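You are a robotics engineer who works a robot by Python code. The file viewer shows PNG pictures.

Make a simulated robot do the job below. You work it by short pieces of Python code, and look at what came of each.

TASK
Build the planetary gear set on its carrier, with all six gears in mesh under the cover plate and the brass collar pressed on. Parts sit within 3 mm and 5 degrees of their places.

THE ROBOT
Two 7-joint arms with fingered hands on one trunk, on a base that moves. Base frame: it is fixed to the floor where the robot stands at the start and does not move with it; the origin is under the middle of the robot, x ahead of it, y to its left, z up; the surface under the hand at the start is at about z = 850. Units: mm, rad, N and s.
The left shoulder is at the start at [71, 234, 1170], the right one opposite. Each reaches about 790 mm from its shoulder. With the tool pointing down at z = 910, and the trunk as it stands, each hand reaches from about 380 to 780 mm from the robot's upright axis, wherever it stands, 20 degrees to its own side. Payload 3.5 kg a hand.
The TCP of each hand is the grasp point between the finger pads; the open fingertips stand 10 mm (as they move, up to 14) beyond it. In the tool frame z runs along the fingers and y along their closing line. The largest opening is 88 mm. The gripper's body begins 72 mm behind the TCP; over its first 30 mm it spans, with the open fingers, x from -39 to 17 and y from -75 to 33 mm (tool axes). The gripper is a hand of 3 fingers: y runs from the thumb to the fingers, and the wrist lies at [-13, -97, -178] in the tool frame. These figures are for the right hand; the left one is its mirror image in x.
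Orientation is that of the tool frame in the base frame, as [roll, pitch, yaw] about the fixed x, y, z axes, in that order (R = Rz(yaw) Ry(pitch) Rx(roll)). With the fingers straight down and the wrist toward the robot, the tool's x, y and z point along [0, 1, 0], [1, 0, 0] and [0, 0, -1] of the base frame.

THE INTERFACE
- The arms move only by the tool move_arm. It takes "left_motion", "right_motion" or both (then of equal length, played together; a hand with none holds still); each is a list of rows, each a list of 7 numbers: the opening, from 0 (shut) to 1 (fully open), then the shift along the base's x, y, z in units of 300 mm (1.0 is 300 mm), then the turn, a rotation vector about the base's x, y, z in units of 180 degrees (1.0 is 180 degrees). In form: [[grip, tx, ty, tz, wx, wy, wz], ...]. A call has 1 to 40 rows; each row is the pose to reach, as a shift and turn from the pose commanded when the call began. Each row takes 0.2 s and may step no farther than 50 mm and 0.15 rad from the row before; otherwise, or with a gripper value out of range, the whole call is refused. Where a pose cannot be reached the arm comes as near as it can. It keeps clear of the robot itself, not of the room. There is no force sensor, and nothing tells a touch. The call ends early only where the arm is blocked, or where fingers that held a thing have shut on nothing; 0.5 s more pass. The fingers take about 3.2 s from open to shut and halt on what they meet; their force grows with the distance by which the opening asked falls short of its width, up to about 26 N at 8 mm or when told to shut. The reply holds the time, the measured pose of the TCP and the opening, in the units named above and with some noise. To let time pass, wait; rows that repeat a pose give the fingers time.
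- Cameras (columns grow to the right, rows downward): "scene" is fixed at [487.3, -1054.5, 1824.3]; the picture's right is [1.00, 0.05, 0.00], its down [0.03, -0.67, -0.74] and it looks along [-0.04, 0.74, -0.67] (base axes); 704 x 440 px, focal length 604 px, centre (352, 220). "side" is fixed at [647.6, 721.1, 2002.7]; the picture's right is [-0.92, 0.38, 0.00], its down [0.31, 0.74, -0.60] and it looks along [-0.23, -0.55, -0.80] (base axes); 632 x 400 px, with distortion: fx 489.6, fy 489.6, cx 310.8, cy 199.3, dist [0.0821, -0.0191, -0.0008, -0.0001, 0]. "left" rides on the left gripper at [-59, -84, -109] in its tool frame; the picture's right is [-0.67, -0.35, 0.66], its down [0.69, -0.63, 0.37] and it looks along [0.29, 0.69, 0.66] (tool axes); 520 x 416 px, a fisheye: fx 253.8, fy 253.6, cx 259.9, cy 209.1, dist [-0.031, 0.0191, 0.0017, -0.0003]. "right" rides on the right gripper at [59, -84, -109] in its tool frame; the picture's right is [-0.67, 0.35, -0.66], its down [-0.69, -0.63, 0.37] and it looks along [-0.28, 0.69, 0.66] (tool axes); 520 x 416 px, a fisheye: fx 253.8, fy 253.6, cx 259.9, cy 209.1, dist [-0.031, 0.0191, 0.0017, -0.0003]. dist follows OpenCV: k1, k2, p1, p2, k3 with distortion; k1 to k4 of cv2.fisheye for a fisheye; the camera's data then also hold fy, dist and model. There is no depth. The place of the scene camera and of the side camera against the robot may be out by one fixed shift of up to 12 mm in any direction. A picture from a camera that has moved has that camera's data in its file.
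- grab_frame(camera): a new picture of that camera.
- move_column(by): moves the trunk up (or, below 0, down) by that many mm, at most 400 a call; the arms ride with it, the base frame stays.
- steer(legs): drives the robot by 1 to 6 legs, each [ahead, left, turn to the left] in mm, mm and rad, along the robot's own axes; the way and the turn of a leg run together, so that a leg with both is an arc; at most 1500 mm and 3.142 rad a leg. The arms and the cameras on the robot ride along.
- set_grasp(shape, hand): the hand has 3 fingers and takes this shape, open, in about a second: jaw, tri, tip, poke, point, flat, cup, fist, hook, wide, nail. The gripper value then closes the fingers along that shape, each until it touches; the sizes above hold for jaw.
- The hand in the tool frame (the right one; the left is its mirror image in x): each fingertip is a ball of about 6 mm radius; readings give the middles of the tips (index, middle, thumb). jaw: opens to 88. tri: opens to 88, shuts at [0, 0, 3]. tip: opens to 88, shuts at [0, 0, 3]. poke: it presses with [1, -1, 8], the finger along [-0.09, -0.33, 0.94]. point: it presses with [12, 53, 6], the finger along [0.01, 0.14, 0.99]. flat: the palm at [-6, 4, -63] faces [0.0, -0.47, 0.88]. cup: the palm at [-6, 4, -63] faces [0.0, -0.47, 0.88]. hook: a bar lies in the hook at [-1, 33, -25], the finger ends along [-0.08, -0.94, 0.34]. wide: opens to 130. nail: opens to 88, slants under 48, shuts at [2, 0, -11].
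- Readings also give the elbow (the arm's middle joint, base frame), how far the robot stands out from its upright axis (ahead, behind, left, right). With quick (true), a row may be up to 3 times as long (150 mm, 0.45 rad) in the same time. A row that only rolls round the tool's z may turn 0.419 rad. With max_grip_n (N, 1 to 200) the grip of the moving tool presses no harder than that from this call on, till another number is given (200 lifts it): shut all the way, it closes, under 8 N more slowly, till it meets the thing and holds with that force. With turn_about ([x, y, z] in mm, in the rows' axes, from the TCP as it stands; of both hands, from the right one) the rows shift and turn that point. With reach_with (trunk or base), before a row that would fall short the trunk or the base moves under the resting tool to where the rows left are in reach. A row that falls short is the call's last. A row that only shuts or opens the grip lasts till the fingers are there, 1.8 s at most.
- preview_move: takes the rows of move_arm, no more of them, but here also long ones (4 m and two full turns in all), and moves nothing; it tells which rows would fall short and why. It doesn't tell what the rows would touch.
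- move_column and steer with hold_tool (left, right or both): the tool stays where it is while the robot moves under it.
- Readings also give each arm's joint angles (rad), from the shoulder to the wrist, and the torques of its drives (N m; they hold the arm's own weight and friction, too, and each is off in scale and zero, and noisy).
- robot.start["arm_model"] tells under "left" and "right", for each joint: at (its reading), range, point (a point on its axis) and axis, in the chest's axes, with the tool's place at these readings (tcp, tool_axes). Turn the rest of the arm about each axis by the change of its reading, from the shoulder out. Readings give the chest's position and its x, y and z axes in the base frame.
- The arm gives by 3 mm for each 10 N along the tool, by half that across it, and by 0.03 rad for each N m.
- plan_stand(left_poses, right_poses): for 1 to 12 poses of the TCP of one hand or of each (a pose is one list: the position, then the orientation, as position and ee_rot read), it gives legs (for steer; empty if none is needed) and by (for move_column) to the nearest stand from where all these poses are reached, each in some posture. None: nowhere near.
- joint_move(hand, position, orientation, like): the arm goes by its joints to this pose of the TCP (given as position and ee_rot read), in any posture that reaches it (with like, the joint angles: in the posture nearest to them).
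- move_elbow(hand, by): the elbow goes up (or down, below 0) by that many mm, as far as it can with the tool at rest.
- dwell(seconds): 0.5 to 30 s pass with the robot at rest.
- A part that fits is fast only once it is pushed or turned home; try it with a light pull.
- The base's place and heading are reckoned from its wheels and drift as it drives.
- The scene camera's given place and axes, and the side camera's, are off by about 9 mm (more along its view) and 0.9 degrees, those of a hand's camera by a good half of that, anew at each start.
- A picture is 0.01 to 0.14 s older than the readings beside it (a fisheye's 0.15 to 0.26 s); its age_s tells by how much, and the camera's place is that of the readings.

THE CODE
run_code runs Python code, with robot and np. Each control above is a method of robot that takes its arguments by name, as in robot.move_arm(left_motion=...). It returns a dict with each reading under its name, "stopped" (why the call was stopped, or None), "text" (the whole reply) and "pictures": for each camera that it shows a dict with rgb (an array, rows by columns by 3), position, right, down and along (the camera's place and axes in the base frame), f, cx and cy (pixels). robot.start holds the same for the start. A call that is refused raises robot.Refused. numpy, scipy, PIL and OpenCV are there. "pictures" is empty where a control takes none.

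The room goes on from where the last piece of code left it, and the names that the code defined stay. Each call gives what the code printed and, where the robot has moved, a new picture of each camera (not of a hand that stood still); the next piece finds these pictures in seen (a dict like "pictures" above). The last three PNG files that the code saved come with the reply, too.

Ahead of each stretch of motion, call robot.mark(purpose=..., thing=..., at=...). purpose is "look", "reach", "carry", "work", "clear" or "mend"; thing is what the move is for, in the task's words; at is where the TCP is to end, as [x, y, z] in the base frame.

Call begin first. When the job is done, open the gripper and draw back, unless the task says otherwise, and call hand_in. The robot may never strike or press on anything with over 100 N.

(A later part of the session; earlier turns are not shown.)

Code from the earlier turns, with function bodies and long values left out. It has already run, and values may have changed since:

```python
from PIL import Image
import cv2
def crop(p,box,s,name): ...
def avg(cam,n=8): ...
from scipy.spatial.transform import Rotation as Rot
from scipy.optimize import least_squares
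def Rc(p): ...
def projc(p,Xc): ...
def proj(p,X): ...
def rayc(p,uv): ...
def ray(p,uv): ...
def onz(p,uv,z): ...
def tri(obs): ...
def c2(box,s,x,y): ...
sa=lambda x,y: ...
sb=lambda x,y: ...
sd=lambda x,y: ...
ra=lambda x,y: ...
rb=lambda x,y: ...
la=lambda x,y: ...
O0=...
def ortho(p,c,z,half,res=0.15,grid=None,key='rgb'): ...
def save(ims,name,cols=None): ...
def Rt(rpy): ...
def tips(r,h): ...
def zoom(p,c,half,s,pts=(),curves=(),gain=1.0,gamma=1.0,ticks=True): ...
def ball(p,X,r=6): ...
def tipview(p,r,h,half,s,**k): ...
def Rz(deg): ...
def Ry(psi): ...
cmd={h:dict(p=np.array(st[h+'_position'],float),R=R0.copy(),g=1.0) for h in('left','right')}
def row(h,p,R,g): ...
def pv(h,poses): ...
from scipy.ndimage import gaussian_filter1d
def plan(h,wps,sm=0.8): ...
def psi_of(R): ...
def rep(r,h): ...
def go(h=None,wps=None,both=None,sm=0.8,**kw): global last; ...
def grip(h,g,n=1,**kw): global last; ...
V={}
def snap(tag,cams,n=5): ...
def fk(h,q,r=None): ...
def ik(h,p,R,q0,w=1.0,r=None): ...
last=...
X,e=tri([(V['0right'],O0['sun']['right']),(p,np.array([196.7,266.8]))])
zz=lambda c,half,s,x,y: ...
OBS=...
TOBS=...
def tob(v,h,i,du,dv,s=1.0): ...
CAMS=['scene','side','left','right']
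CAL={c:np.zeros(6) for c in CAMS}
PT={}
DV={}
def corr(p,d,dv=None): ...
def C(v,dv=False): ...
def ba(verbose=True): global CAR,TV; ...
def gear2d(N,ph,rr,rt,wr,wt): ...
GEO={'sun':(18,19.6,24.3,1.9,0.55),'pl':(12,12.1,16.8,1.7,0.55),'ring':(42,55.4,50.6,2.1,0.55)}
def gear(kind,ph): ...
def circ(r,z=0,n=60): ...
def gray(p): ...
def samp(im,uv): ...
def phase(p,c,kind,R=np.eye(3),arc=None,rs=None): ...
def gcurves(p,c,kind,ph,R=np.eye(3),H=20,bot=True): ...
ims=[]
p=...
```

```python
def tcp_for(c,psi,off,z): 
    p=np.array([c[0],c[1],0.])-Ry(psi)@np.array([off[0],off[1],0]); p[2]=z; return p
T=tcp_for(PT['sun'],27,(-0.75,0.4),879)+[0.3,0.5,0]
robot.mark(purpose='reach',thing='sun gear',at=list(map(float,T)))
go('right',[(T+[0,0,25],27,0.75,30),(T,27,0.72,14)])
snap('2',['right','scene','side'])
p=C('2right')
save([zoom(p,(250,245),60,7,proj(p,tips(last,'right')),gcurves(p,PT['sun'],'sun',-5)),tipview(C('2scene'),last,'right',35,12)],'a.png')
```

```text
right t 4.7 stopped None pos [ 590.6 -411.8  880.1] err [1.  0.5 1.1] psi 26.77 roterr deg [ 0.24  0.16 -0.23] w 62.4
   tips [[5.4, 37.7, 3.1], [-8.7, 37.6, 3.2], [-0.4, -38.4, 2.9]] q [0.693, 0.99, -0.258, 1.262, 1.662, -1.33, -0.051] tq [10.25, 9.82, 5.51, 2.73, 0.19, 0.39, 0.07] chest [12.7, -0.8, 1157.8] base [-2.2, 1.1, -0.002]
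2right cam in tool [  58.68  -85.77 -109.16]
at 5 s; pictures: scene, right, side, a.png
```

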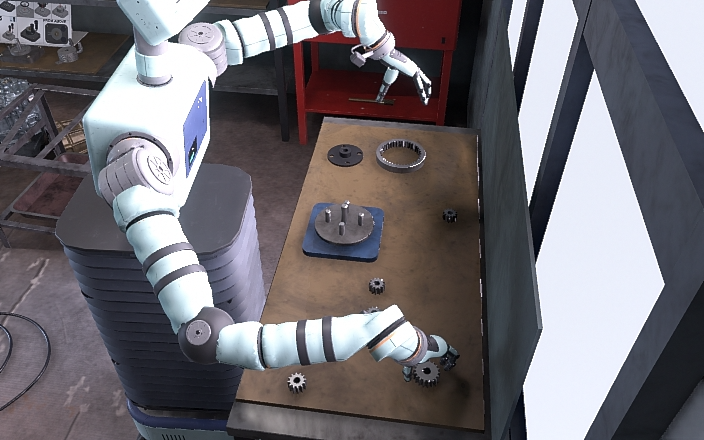

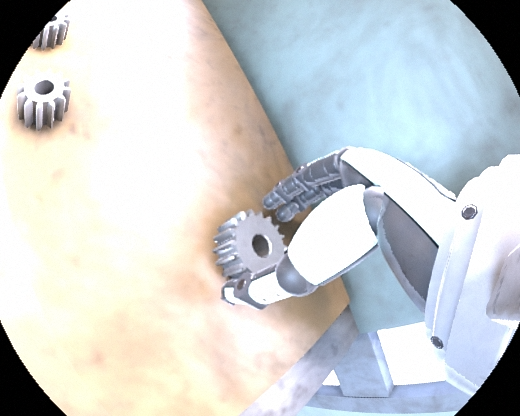

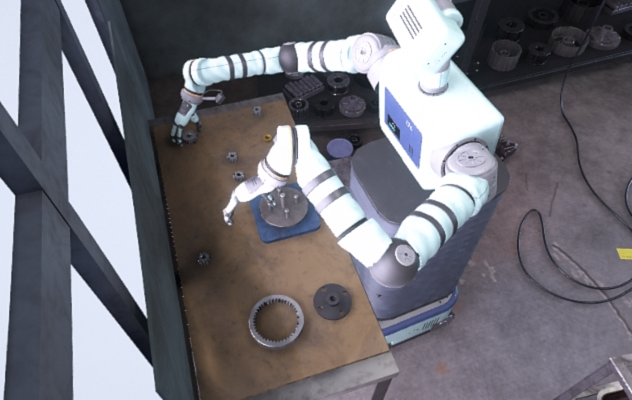

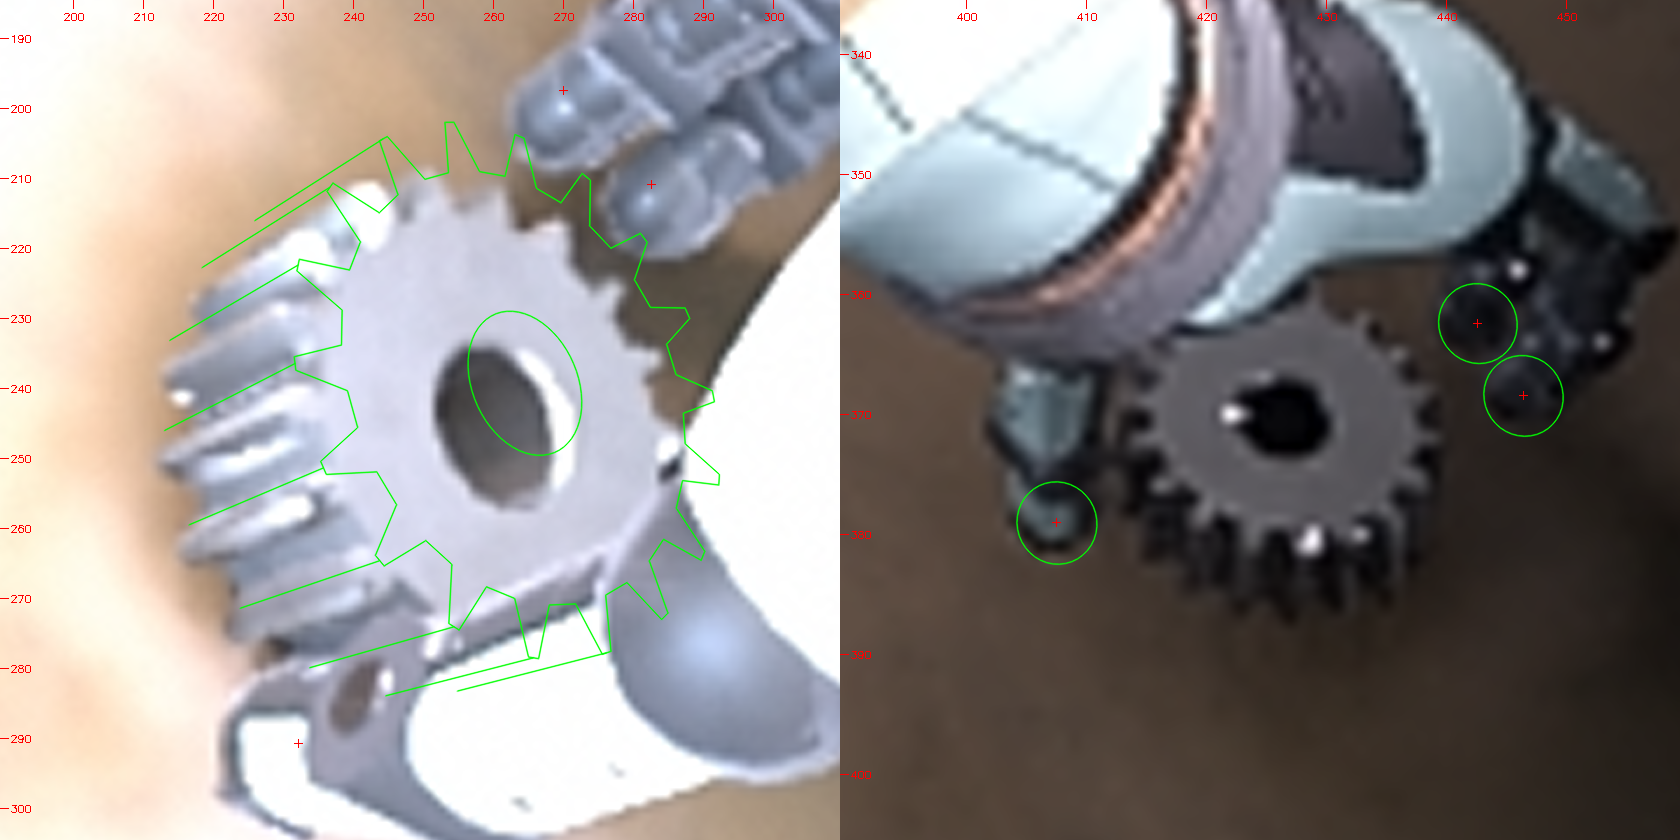

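```python
print(seen['right']['position'],V['2right']['position'],last['pictures'].keys())
for v in['0right','1right','2right','0left']:
    h=V[v]['cam']; rd=V[v]['rd']; R=Rt(rd[h+'_ee_rot']); a,B,_=fk(h,rd[h+'_joint angles'],rd)
    print(v,R.T@(V[v]['position']-rd[h+'_position']),np.degrees(Rot.from_matrix(R.T@Rc(V[v])).as_rotvec()),'fk-read',a-rd[h+'_position'],np.degrees(Rot.from_matrix(B@R.T).as_rotvec()),'in fk tool',B.T@(V[v]['position']-a),np.degrees(Rot.from_matrix(B.T@Rc(V[v])).as_rotvec()))
    print('    cam-implied tcp minus reading',V[v]['position']-R@np.array([59 if h=='right' else -59,-84,-109])-rd[h+'_position'])
save([zoom(V['2right'],(45,95),35,10)],'a.png')
```

```text
[ 487.9 -398.5  989.6] [ 487.9 -398.5  989.6] dict_keys([])
0right [  58.7   -83.3  -109.37] [-41.61  46.8  130.79] fk-read [-2.61  0.83  2.27] [-0.   -0.2  -0.08] in fk tool [  57.76  -80.4  -107.38] [-41.48  46.58 130.78]
    cam-implied tcp minus reading [ 0.7  -0.3   0.37]
1right [  59.75  -82.9  -109.69] [-41.49  46.97 130.88] fk-read [-2.24  2.36  3.45] [ 0.07 -0.1  -0.1 ] in fk tool [  56.69  -81.48 -106.38] [-41.41  46.83 130.81]
    cam-implied tcp minus reading [0.78 1.08 0.68]
2right [  58.68  -85.77 -109.16] [-41.5   46.69 130.94] fk-read [-3.46  0.81  3.29] [ 0.07 -0.04  0.03] in fk tool [  56.51  -82.88 -105.95] [-41.53  46.58 130.97]
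    cam-implied tcp minus reading [-1.43 -1.09  0.16]
0left [ -59.    -82.5  -111.73] [ -41.65  -46.96 -130.66] fk-read [-1.44 -0.31  2.32] [ 0.11 -0.19 -0.07] in fk tool [ -58.57  -80.62 -109.79] [ -41.49  -46.77 -130.83]
    cam-implied tcp minus reading [1.51 0.01 2.72]
at 5 s; pictures: a.png
```

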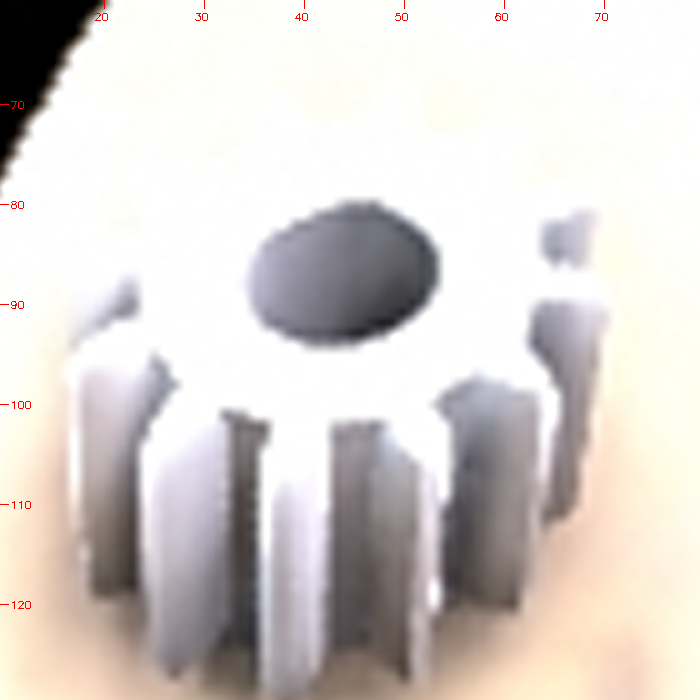

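```python
MR={'right':Rot.from_rotvec(np.radians([-41.55,46.83,130.83])).as_matrix(),'left':Rot.from_rotvec(np.radians([-41.55,-46.83,-130.83])).as_matrix()}
MP={'right':np.array([59,-84,-109.]),'left':np.array([-59,-84,-109.])}
def rebase(v,w=1.0):
    p=V[v]; h=p['cam']
    if h not in MR: return
    if 'given' not in p: p['given']=(p['position'].copy(),Rc(p))
    rd=p['rd']; R1=Rt(rd[h+'_ee_rot']); R2=p['given'][1]@MR[h].T
    R=Rot.from_matrix([R1,R2]).mean().as_matrix(); t=w*np.array(rd[h+'_position'])+(1-w)*(p['given'][0]-R@MP[h])
    p['tcp']=t; p['Rtool']=R; p['position']=t+R@MP[h]; p['right'],p['down'],p['along']=(R@MR[h]).T
def corr(p,d,dv=None):
    R=Rc(p); q=dict(p); q['position']=p['position']+R@d[:3]; R=R@Rot.from_rotvec(np.radians(d[3:])).as_matrix()
    if dv is not None:
        Q=Rot.from_rotvec(np.radians(dv[3:])).as_matrix(); q['position']=p['tcp']+dv[:3]+Q@(q['position']-p['tcp']); R=Q@R; q['tcp']=p['tcp']+dv[:3]; q['Rtool']=Q@p['Rtool']
    q['right'],q['down'],q['along']=R.T; return q
OBS+=[('2right','sun',np.array([261.7,245.6]),0.5),('2right','p2',zz((45,95),35,10,344,273),0.6)]
TOBS+=[('2right','right',0,np.array([270.5,200.5]),1.),('2right','right',1,np.array([283.3,213.5]),1.)]
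for i in range(3): TOBS.append(('2scene','right',i,proj(C('2scene'),tips(last,'right')[i])+[0,-.3],0.7))
for w in(0,0.5,1):
    for v in V: rebase(v,w)
    print('=====',w); ba(); print({k:v.round(2) for k,v in DV.items()})
    p=C('2right',1); print('sun in tool',p['Rtool'].T@(PT['sun']-p['tcp']))
```

```text
===== 0
  res 1right p2 [1.  0.5]
  res 2right p2 [-0.51 -1.17]
cost 30.531615992486138 n 100 tv [-0.24  0.54 -0.06] carrier angle -4.69285332610419 0.5268524224609543
scene [ 2.18 -1.53 -0.35 -0.32 -0.19 -0.26] [3.53 3.46 2.67 0.16 0.17 0.13]
side [-0.34  0.98 -2.72 -0.23  0.14 -0.25] [4.05 4.24 4.49 0.18 0.17 0.17]
left [-2.75  0.78  7.75 -0.17 -0.12  0.51] [1.7  1.43 1.96 0.26 0.31 0.26]
right [-1.5   4.4  -8.19 -0.61 -0.15  0.3 ] [1.24 1.09 1.37 0.14 0.14 0.14]
col [ 364.63 -323.12  874.34] [0.83 0.95 1.89]
cov [397.51 262.26 883.06] [1.59 1.8  2.43]
p1 [ 494.39 -204.43  881.94] [0.79 0.9  1.54]
p2 [ 490.77 -283.44  881.85] [0.74 0.78 1.54]
p3 [ 356.28 -446.68  881.89] [0.84 0.99 1.55]
p4 [661.34  26.07 881.89] [1.13 1.07 1.55]
pinB [378.49 -35.05 926.53] [0.9  1.1  1.73]
pinF [453.25 -41.19 926.53] [0.9  1.03 1.73]
pinL [418.93  -0.74 926.53] [0.99 1.01 1.73]
pinR [412.8  -75.48 926.53] [0.93 1.01 1.73]
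shaft [415.87 -38.12 947.3 ] [0.9  1.01 1.9 ]
sun [ 590.04 -413.97  881.86] [0.74 0.64 1.54]
{'0left': array([ 0.04,  0.04, -0.01,  0.01,  0.  , -0.  ]), '0right': array([-0.03,  0.1 ,  0.05,  0.02, -0.01, -0.  ]), '1right': array([-0.01, -1.23, -1.09, -0.05, -0.01, -0.  ]), '2right': array([-0.06,  0.76,  0.9 ,  0.02,  0.02, -0.  ])}
sun in tool [-2.04  0.15 -0.82]
===== 0.5
  res 1right p2 [1.33 0.41]
  res 2right p2 [-0.79 -1.23]
cost 26.57432792801722 n 100 tv [-0.21  0.54  0.05] carrier angle -4.701819436029287 0.5265107533790907
scene [ 1.99 -1.58 -0.2  -0.32 -0.18 -0.25] [3.53 3.45 2.66 0.16 0.17 0.13]
side [-0.46  0.89 -2.81 -0.24  0.15 -0.24] [4.05 4.24 4.49 0.18 0.17 0.17]
left [-3.74 -0.07  7.38 -0.14 -0.16  0.5 ] [1.73 1.43 1.96 0.26 0.32 0.26]
right [-1.94  4.76 -8.36 -0.55 -0.05  0.34] [1.21 0.99 1.37 0.13 0.14 0.14]
col [ 364.6  -323.04  874.18] [0.83 0.94 1.89]
cov [397.6  262.32 882.87] [1.59 1.8  2.43]
p1 [ 494.32 -204.42  881.81] [0.8  0.89 1.55]
p2 [ 490.86 -283.5   881.72] [0.75 0.77 1.55]
p3 [ 356.22 -446.57  881.76] [0.84 0.98 1.55]
p4 [661.45  26.08 881.77] [1.13 1.07 1.55]
pinB [378.53 -35.   926.38] [0.9  1.1  1.73]
pinF [453.29 -41.15 926.38] [0.89 1.03 1.73]
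pinL [418.98  -0.7  926.38] [0.98 1.01 1.73]
pinR [412.84 -75.43 926.38] [0.93 1.01 1.73]
shaft [415.91 -38.07 947.16] [0.89 1.01 1.91]
sun [ 590.   -413.89  881.74] [0.74 0.63 1.54]
{'0left': array([ 0.05,  0.04, -0.  ,  0.01,  0.  , -0.  ]), '0right': array([-0.04,  0.08,  0.02,  0.01, -0.  ,  0.  ]), '1right': array([ 0.25, -0.64, -0.74, -0.04, -0.02, -0.01]), '2right': array([-0.3 ,  0.43,  0.69,  0.02,  0.02,  0.  ])}
sun in tool [-1.93 -0.44 -0.93]
===== 1
  res 1right p2 [1.54 0.29]
  res 2right p2 [-1.06 -1.15]
cost 26.34224600533146 n 100 tv [-0.18  0.53  0.14] carrier angle -4.717883243932001 0.526216710314436
scene [ 1.7  -1.62 -0.03 -0.33 -0.16 -0.24] [3.52 3.45 2.67 0.16 0.17 0.13]
side [-0.64  0.77 -2.96 -0.25  0.15 -0.22] [4.05 4.24 4.49 0.18 0.17 0.17]
left [-4.75 -0.91  7.04 -0.11 -0.19  0.5 ] [1.76 1.43 1.96 0.26 0.32 0.26]
right [-2.34  5.05 -8.56 -0.5   0.04  0.39] [1.22 0.96 1.39 0.13 0.14 0.14]
col [ 364.57 -322.9   874.01] [0.83 0.94 1.89]
cov [397.77 262.41 882.69] [1.59 1.8  2.44]
p1 [ 494.3  -204.41  881.69] [0.8  0.89 1.55]
p2 [ 490.94 -283.54  881.6 ] [0.75 0.77 1.55]
p3 [ 356.14 -446.41  881.65] [0.84 0.98 1.56]
p4 [661.61  26.1  881.66] [1.13 1.07 1.56]
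pinB [378.61 -34.91 926.25] [0.9  1.1  1.74]
pinF [453.36 -41.08 926.25] [0.89 1.03 1.74]
pinL [419.07  -0.63 926.25] [0.98 1.01 1.74]
pinR [412.9  -75.36 926.25] [0.93 1.01 1.74]
shaft [415.98 -38.   947.03] [0.89 1.01 1.91]
sun [ 589.94 -413.8   881.64] [0.74 0.63 1.55]
{'0left': array([ 0.06,  0.04,  0.01,  0.01,  0.  , -0.  ]), '0right': array([-0.05,  0.03, -0.01,  0.  ,  0.  ,  0.  ]), '1right': array([ 0.56, -0.2 , -0.48, -0.02, -0.03, -0.02]), '2right': array([-0.6 ,  0.09,  0.49,  0.02,  0.02,  0.01])}
sun in tool [-1.83 -0.99 -1.05]
at 5 s; pictures: none, as the robot has not moved
```

```python
for v in V: rebase(v,0.6)
def snap(tag,cams,n=5):
    for c in cams:
        V[tag+c]=dict(avg(c,n),cam=c,rd=last,cmd={k:dict(v) for k,v in cmd.items()}); rebase(tag+c,0.6)
        if c in MR: p=V[tag+c]; print(tag+c,'cam-implied tcp - cmd',p['given'][0]-p['Rtool']@MP[c]-cmd[c]['p'])
T=cmd['right']['p']+Ry(27)@[-1,-0.3,3.5]
go('right',[(T,27,0.62,14)],sm=0.3)
grip('right',0.0,1,max_grip_n=16)
snap('3',['right','scene'])
p=C('3right')
save([zoom(p,(255,245),60,7,proj(p,tips(last,'right')),gcurves(p,PT['sun'],'sun',-5)),tipview(C('3scene'),last,'right',35,12)],'a.png')
```

```text
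right t 5.6 stopped None pos [ 588.5 -412.7  876.5] err [-1.28  0.63  1.  ] psi 26.77 roterr deg [ 0.24  0.16 -0.23] w 53.4
   tips [[5.6, 33.3, 3.9], [-8.8, 33.1, 3.5], [-0.6, -31.7, 3.1]] q [0.689, 0.984, -0.258, 1.251, 1.658, -1.323, -0.065] tq [10.27, 9.67, 5.49, 2.72, 0.24, 0.33, 0.04] chest [12.6, -0.8, 1157.8] base [-2.2, 1.1, -0.002]
right t 6.9 stopped None pos [ 588.5 -412.7  876.4] err [-1.28  0.63  0.9 ] psi 26.77 roterr deg [ 0.24  0.16 -0.23] w 39.1
   tips [[4.4, 24.7, 3.0], [-10.4, 27.1, 3.0], [-0.2, -25.5, 2.4]] q [0.689, 0.984, -0.257, 1.251, 1.658, -1.323, -0.065] tq [10.8, 9.8, 5.84, 2.75, 0.23, 0.32, 0.03] chest [12.7, -0.8, 1157.8] base [-2.2, 1.1, -0.002]
3right cam-implied tcp - cmd [ 1.22 -0.69  0.38]
at 7 s; pictures: scene, right, side, a.png
```

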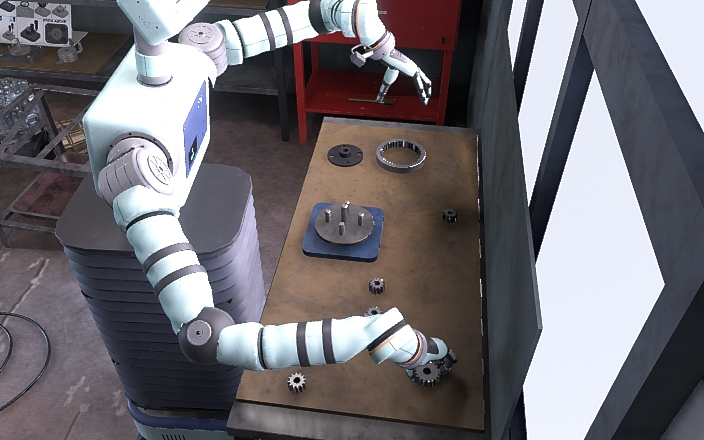

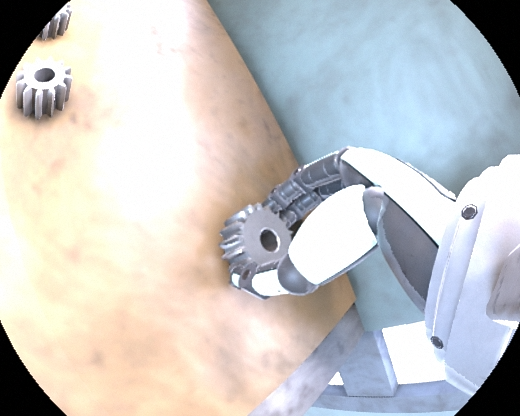

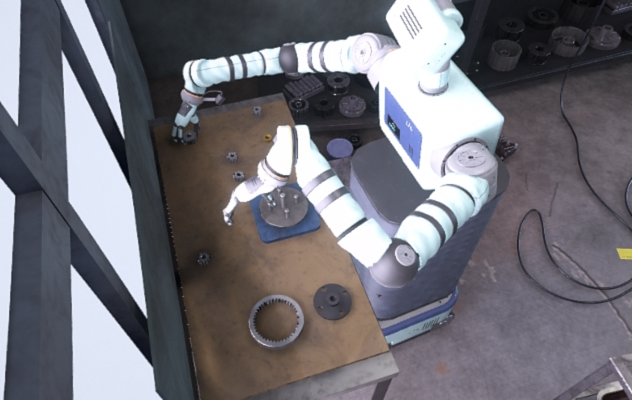

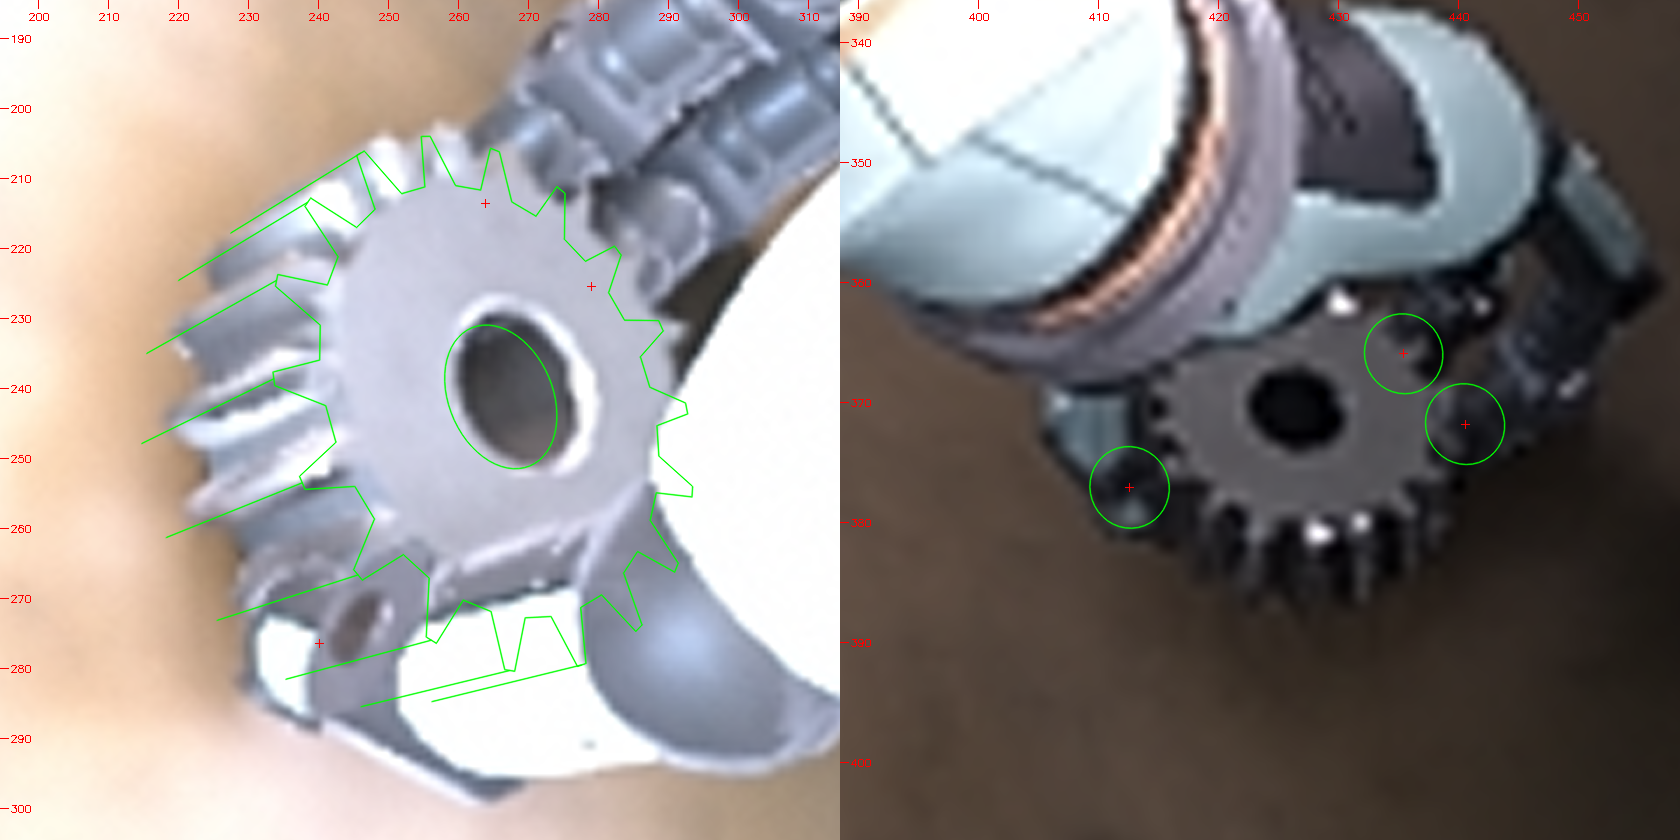

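```python
save([zoom(V['2right'],(252,245),45,8,gamma=1.6),zoom(V['3right'],(258,240),45,8,gamma=1.6),zoom(V['2scene'],(426,373),20,18,gamma=.7),zoom(V['3scene'],(426,373),20,18,gamma=.7)],'a.png',2)
```

```text
at 7 s; pictures: a.png
```

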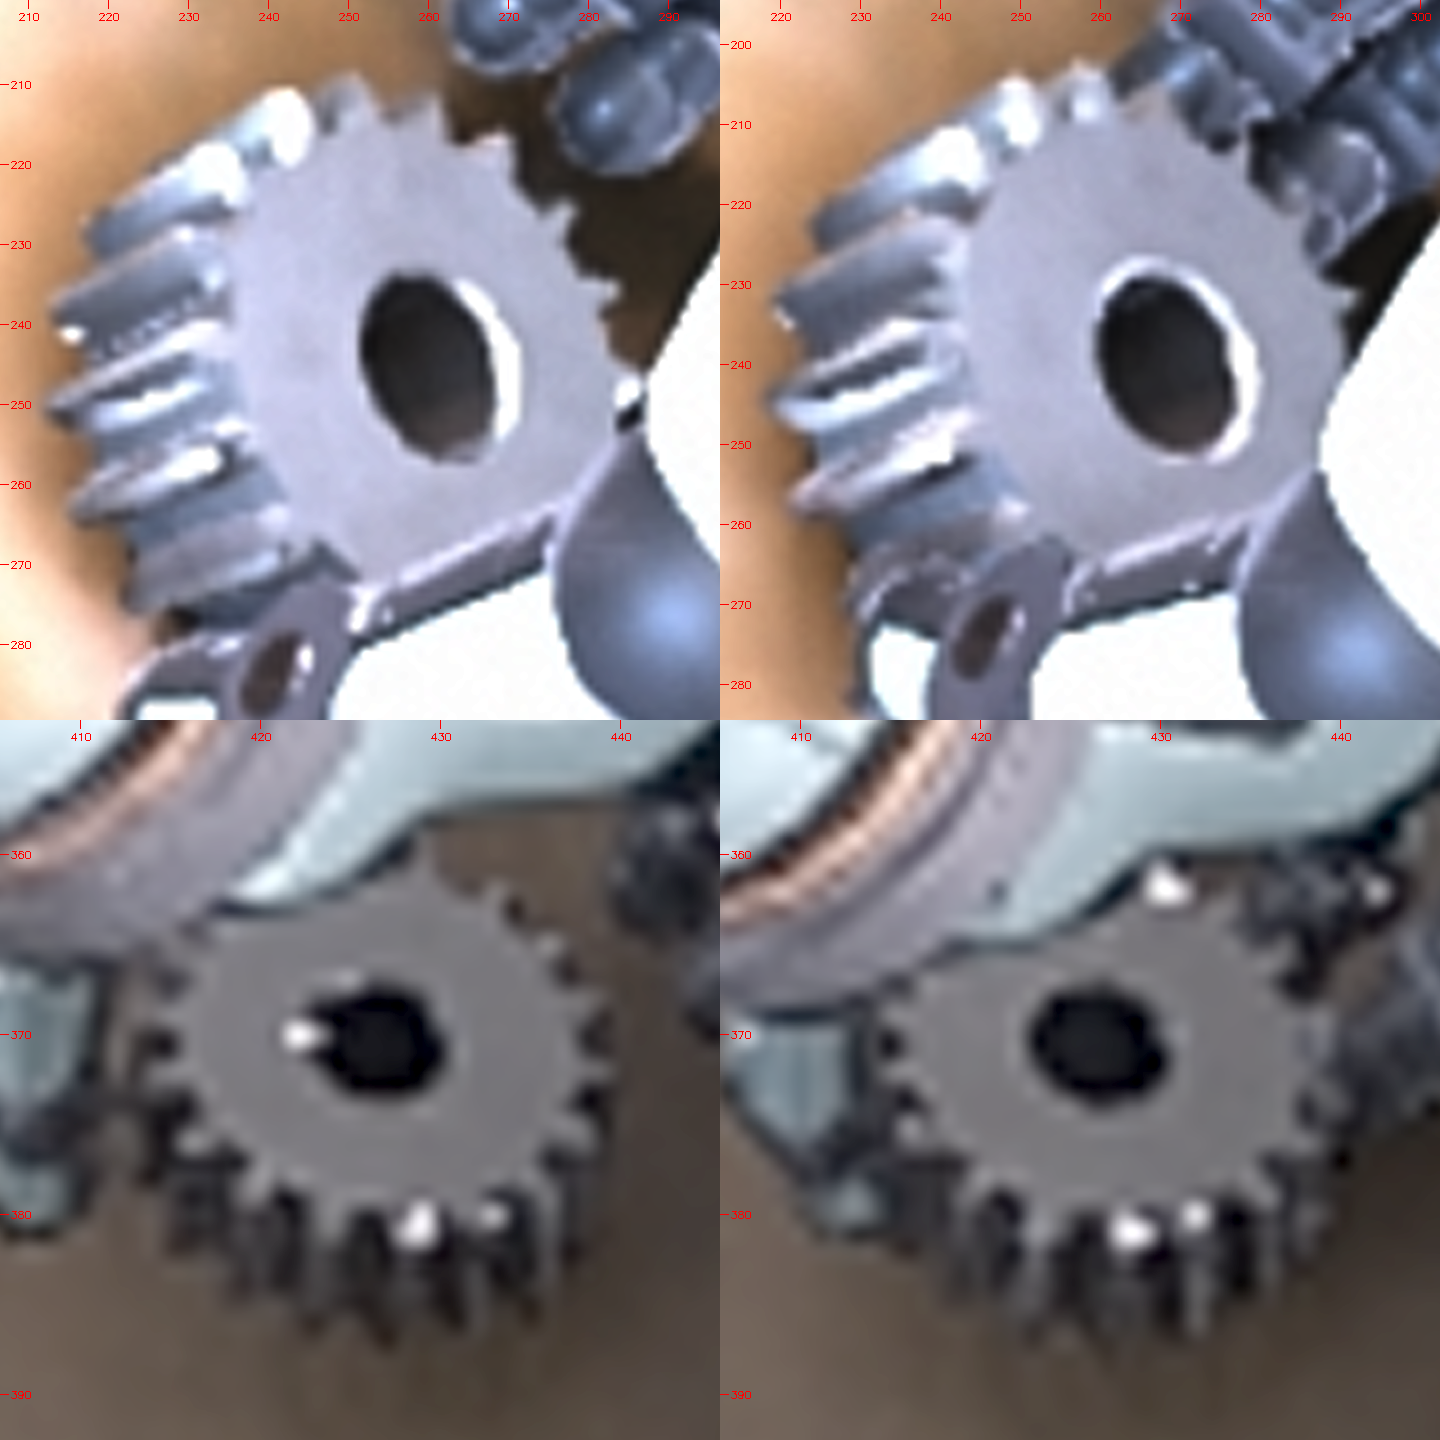

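```python
def rebase(v,w=None):
    p=V[v]; h=p['cam']
    if h not in MR: return
    if 'given' not in p: p['given']=(p['position'].copy(),Rc(p))
    rd=p['rd']; R1=Rt(rd[h+'_ee_rot']); R2=p['given'][1]@MR[h].T
    R=Rot.from_matrix([R1,R2]).mean().as_matrix(); t=.5*np.array(rd[h+'_position'])+.5*(p['given'][0]-R@MP[h])
    if 'cmd' in p: t=.5*t+.5*p['cmd'][h]['p']; R=Rot.from_matrix([R1,R2,p['cmd'][h]['R']]).mean().as_matrix()
    p['tcp']=t; p['Rtool']=R; p['position']=t+R@MP[h]; p['right'],p['down'],p['along']=(R@MR[h]).T
for v in V: rebase(v)
def intool(v,uv,zt):
    p=C(v); o=p['Rtool'].T@(p['position']-p['tcp']); d=p['Rtool'].T@ray(p,np.array(uv,float)); return o+d*(zt-o[2])/d[2]
off=intool('3right',(269.6,239.3),-6); print(off)
T=tcp_for(PT['shaft'],39.5,off,1003)
robot.mark(purpose='carry',thing='sun gear',at=[float(T[0]),float(T[1]),910])
go('right',[(cmd['right']['p']+[0,0,25],27,0,14),(cmd['right']['p']+[-5,10,70],27,0,30),(T+[22,-48,6],39.5,0,40),(T,39.5,0,22)])
snap('4',['right','scene','side','left'])
p=C('4right')
PINS=['pinF','pinL','pinB','pinR']
def pincurves(p,H=30):
    cu=[]
    for n in PINS+['shaft']:
        r=6 if n=='shaft' else 5; cu+=[proj(p,PT[n]+circ(r)),proj(p,np.r_[PT[n][:2],PT['pinF'][2]-H]+circ(r))]
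    return cu
save([zoom(p,(205,260),95,6,curves=pincurves(p),gamma=1.6)],'a.png')
```

```text
[-1.97  2.61 -6.  ]
right t 11.0 stopped None pos [ 413.4  -36.7 1004. ] err [0.68 1.43 1.  ] psi 39.49 roterr deg [ 0.1  -0.03 -0.01] w 38.0
   tips [[5.8, 25.3, 2.8], [-9.1, 27.3, 2.6], [-0.2, -25.5, 2.4]] q [1.18, 0.777, -0.801, 2.264, 1.564, -1.843, 1.422] tq [10.93, 3.54, 6.55, 0.95, -0.31, 0.18, 0.03] chest [12.7, 0.0, 1157.8] base [-2.2, 1.1, -0.002]
4right cam-implied tcp - cmd [-0.18  0.08  1.7 ]
4left cam-implied tcp - cmd [1.87 1.12 1.43]
at 11 s; pictures: scene, right, side, a.png
```

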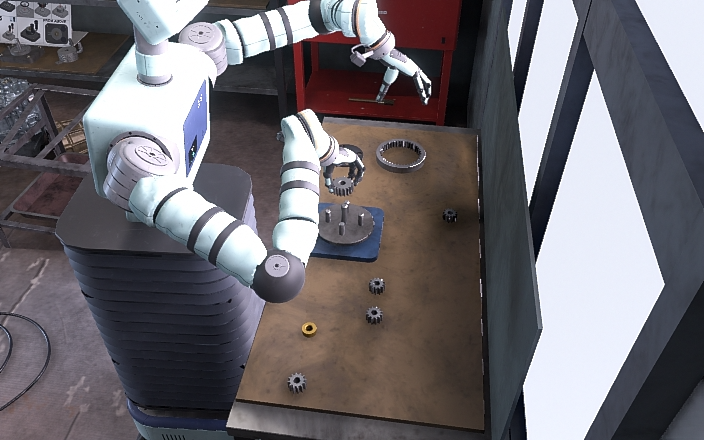

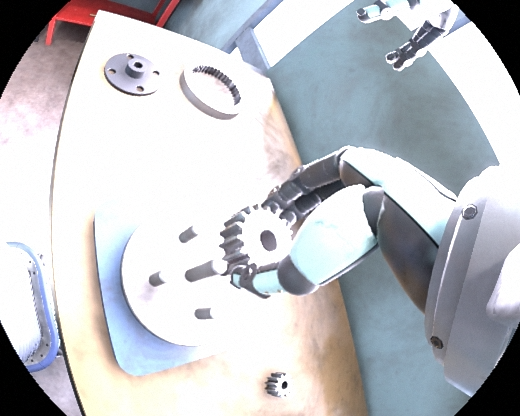

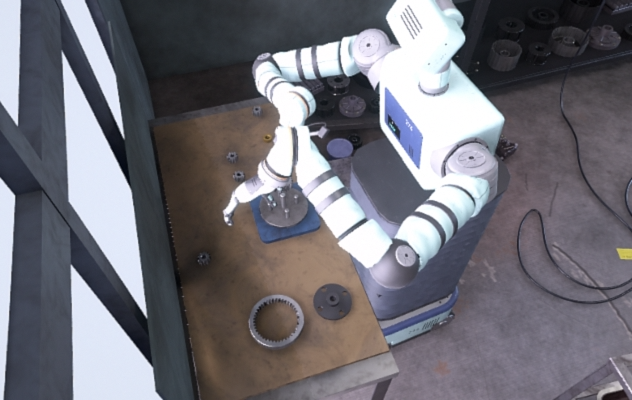

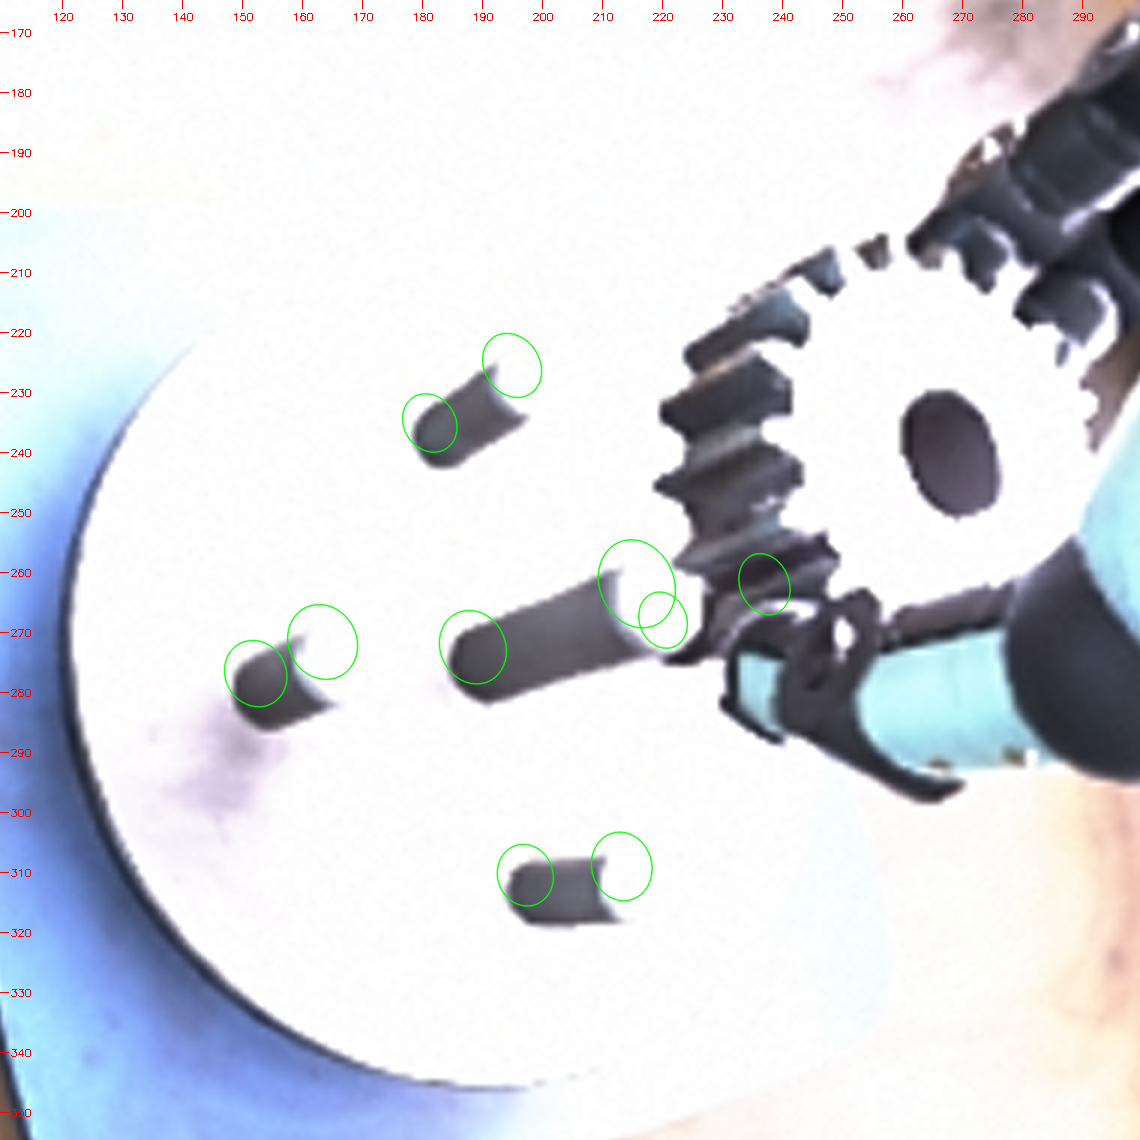

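```python
def cylside(p,c,r,z0,z1,n=16):
    d=p['position'][:2]-c[:2]; a=np.arctan2(d[1],d[0]); h=np.arccos(r/np.linalg.norm(d)); t=np.linspace(a-h,a+h,n)
    xy=np.c_[c[0]+r*np.cos(t),c[1]+r*np.sin(t)]
    X=np.r_[np.c_[xy,np.full(n,z0)],np.c_[xy[::-1],np.full(n,z1)]]; return proj(p,np.r_[X,X[:1]])
def blob(p,seed,thr,half=30,s=6,dark=True):
    g=gray(p); x0=int(seed[0])-half; y0=int(seed[1])-half
    M=np.array([[s,0,-(x0-.5)*s-.5],[0,s,-(y0-.5)*s-.5]],float); im=cv2.warpAffine(g,M,(2*half*s,2*half*s),flags=cv2.INTER_LINEAR)
    m=((im<thr) if dark else (im>thr)).astype(np.uint8); n,lab=cv2.connectedComponents(m); l=lab[int((seed[1]-y0+.5)*s),int((seed[0]-x0+.5)*s)]; assert l>0
    c=max(cv2.findContours((lab==l).astype(np.uint8),cv2.RETR_EXTERNAL,cv2.CHAIN_APPROX_NONE)[0],key=len)[:,0,:].astype(float)
    return ((c+.5)/s+[x0-.5,y0-.5])[::4]
def sdist(poly,pts):
    a=poly[:-1][None]; b=poly[1:][None]; q=pts[:,None]; e=b-a
    t=np.clip(((q-a)*e).sum(-1)/((e*e).sum(-1)+1e-12),0,1); d=np.linalg.norm(q-a-t[...,None]*e,axis=-1).min(1)
    cr=((a[...,1]>q[...,1])!=(b[...,1]>q[...,1]))&(q[...,0]<a[...,0]+(q[...,1]-a[...,1])*e[...,0]/(e[...,1]+1e-12))
    return d*np.where(cr.sum(1)%2,-1,1)
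p=C('4right'); B={n:blob(p,s,190,35) for n,s in dict(L=(186,235),B=(154,280),R=(201,313),S=(200,271)).items()}
def pinxy(c,ang,n): 
    if n=='S': return np.array(c[:2],float)
    a=np.radians(ang+90*'FLBR'.index(n)); return np.array(c[:2])+37.5*np.array([np.cos(a),np.sin(a)])
def mod(x,n): return cylside(p,pinxy(x,x[3],n),x[7] if n=='S' else x[6],x[2],x[2]+(x[5] if n=='S' else x[4]))
s=least_squares(lambda x:np.concatenate([sdist(mod(x,n),B[n])+x[8] for n in B]+[[(x[6]-5)*5,(x[7]-6)*5]]),[416,-40,896,-4.7,29,50,5,6,0],loss='soft_l1',f_scale=.4)
print(s.x,np.std(s.fun)); X4=s.x.copy()
save([zoom(p,(185,275),75,7,curves=[mod(s.x,n) for n in B]+[proj(p,s.x[:3]+circ(66.5,n=120))],gamma=1.6)],'a.png')
save([zoom(p,(133,73),30,10,proj(p,PT['cov'][None]),gamma=1.6),zoom(p,(280,384),20,15,proj(p,PT['p1'][None]),gamma=1.6),zoom(V['4scene'],(344,200),30,10),zoom(V['4side'],(282,190),30,10)],'b.png',2)
Image.fromarray(V['4left']['rgb']).resize((1040,832),Image.BICUBIC).save('c.png')
```

```text
[415.75 -41.4  898.02  -4.94  29.52  51.09   5.04   6.01   0.21] 0.27906623553454213
at 11 s; pictures: a.png, b.png, c.png
```

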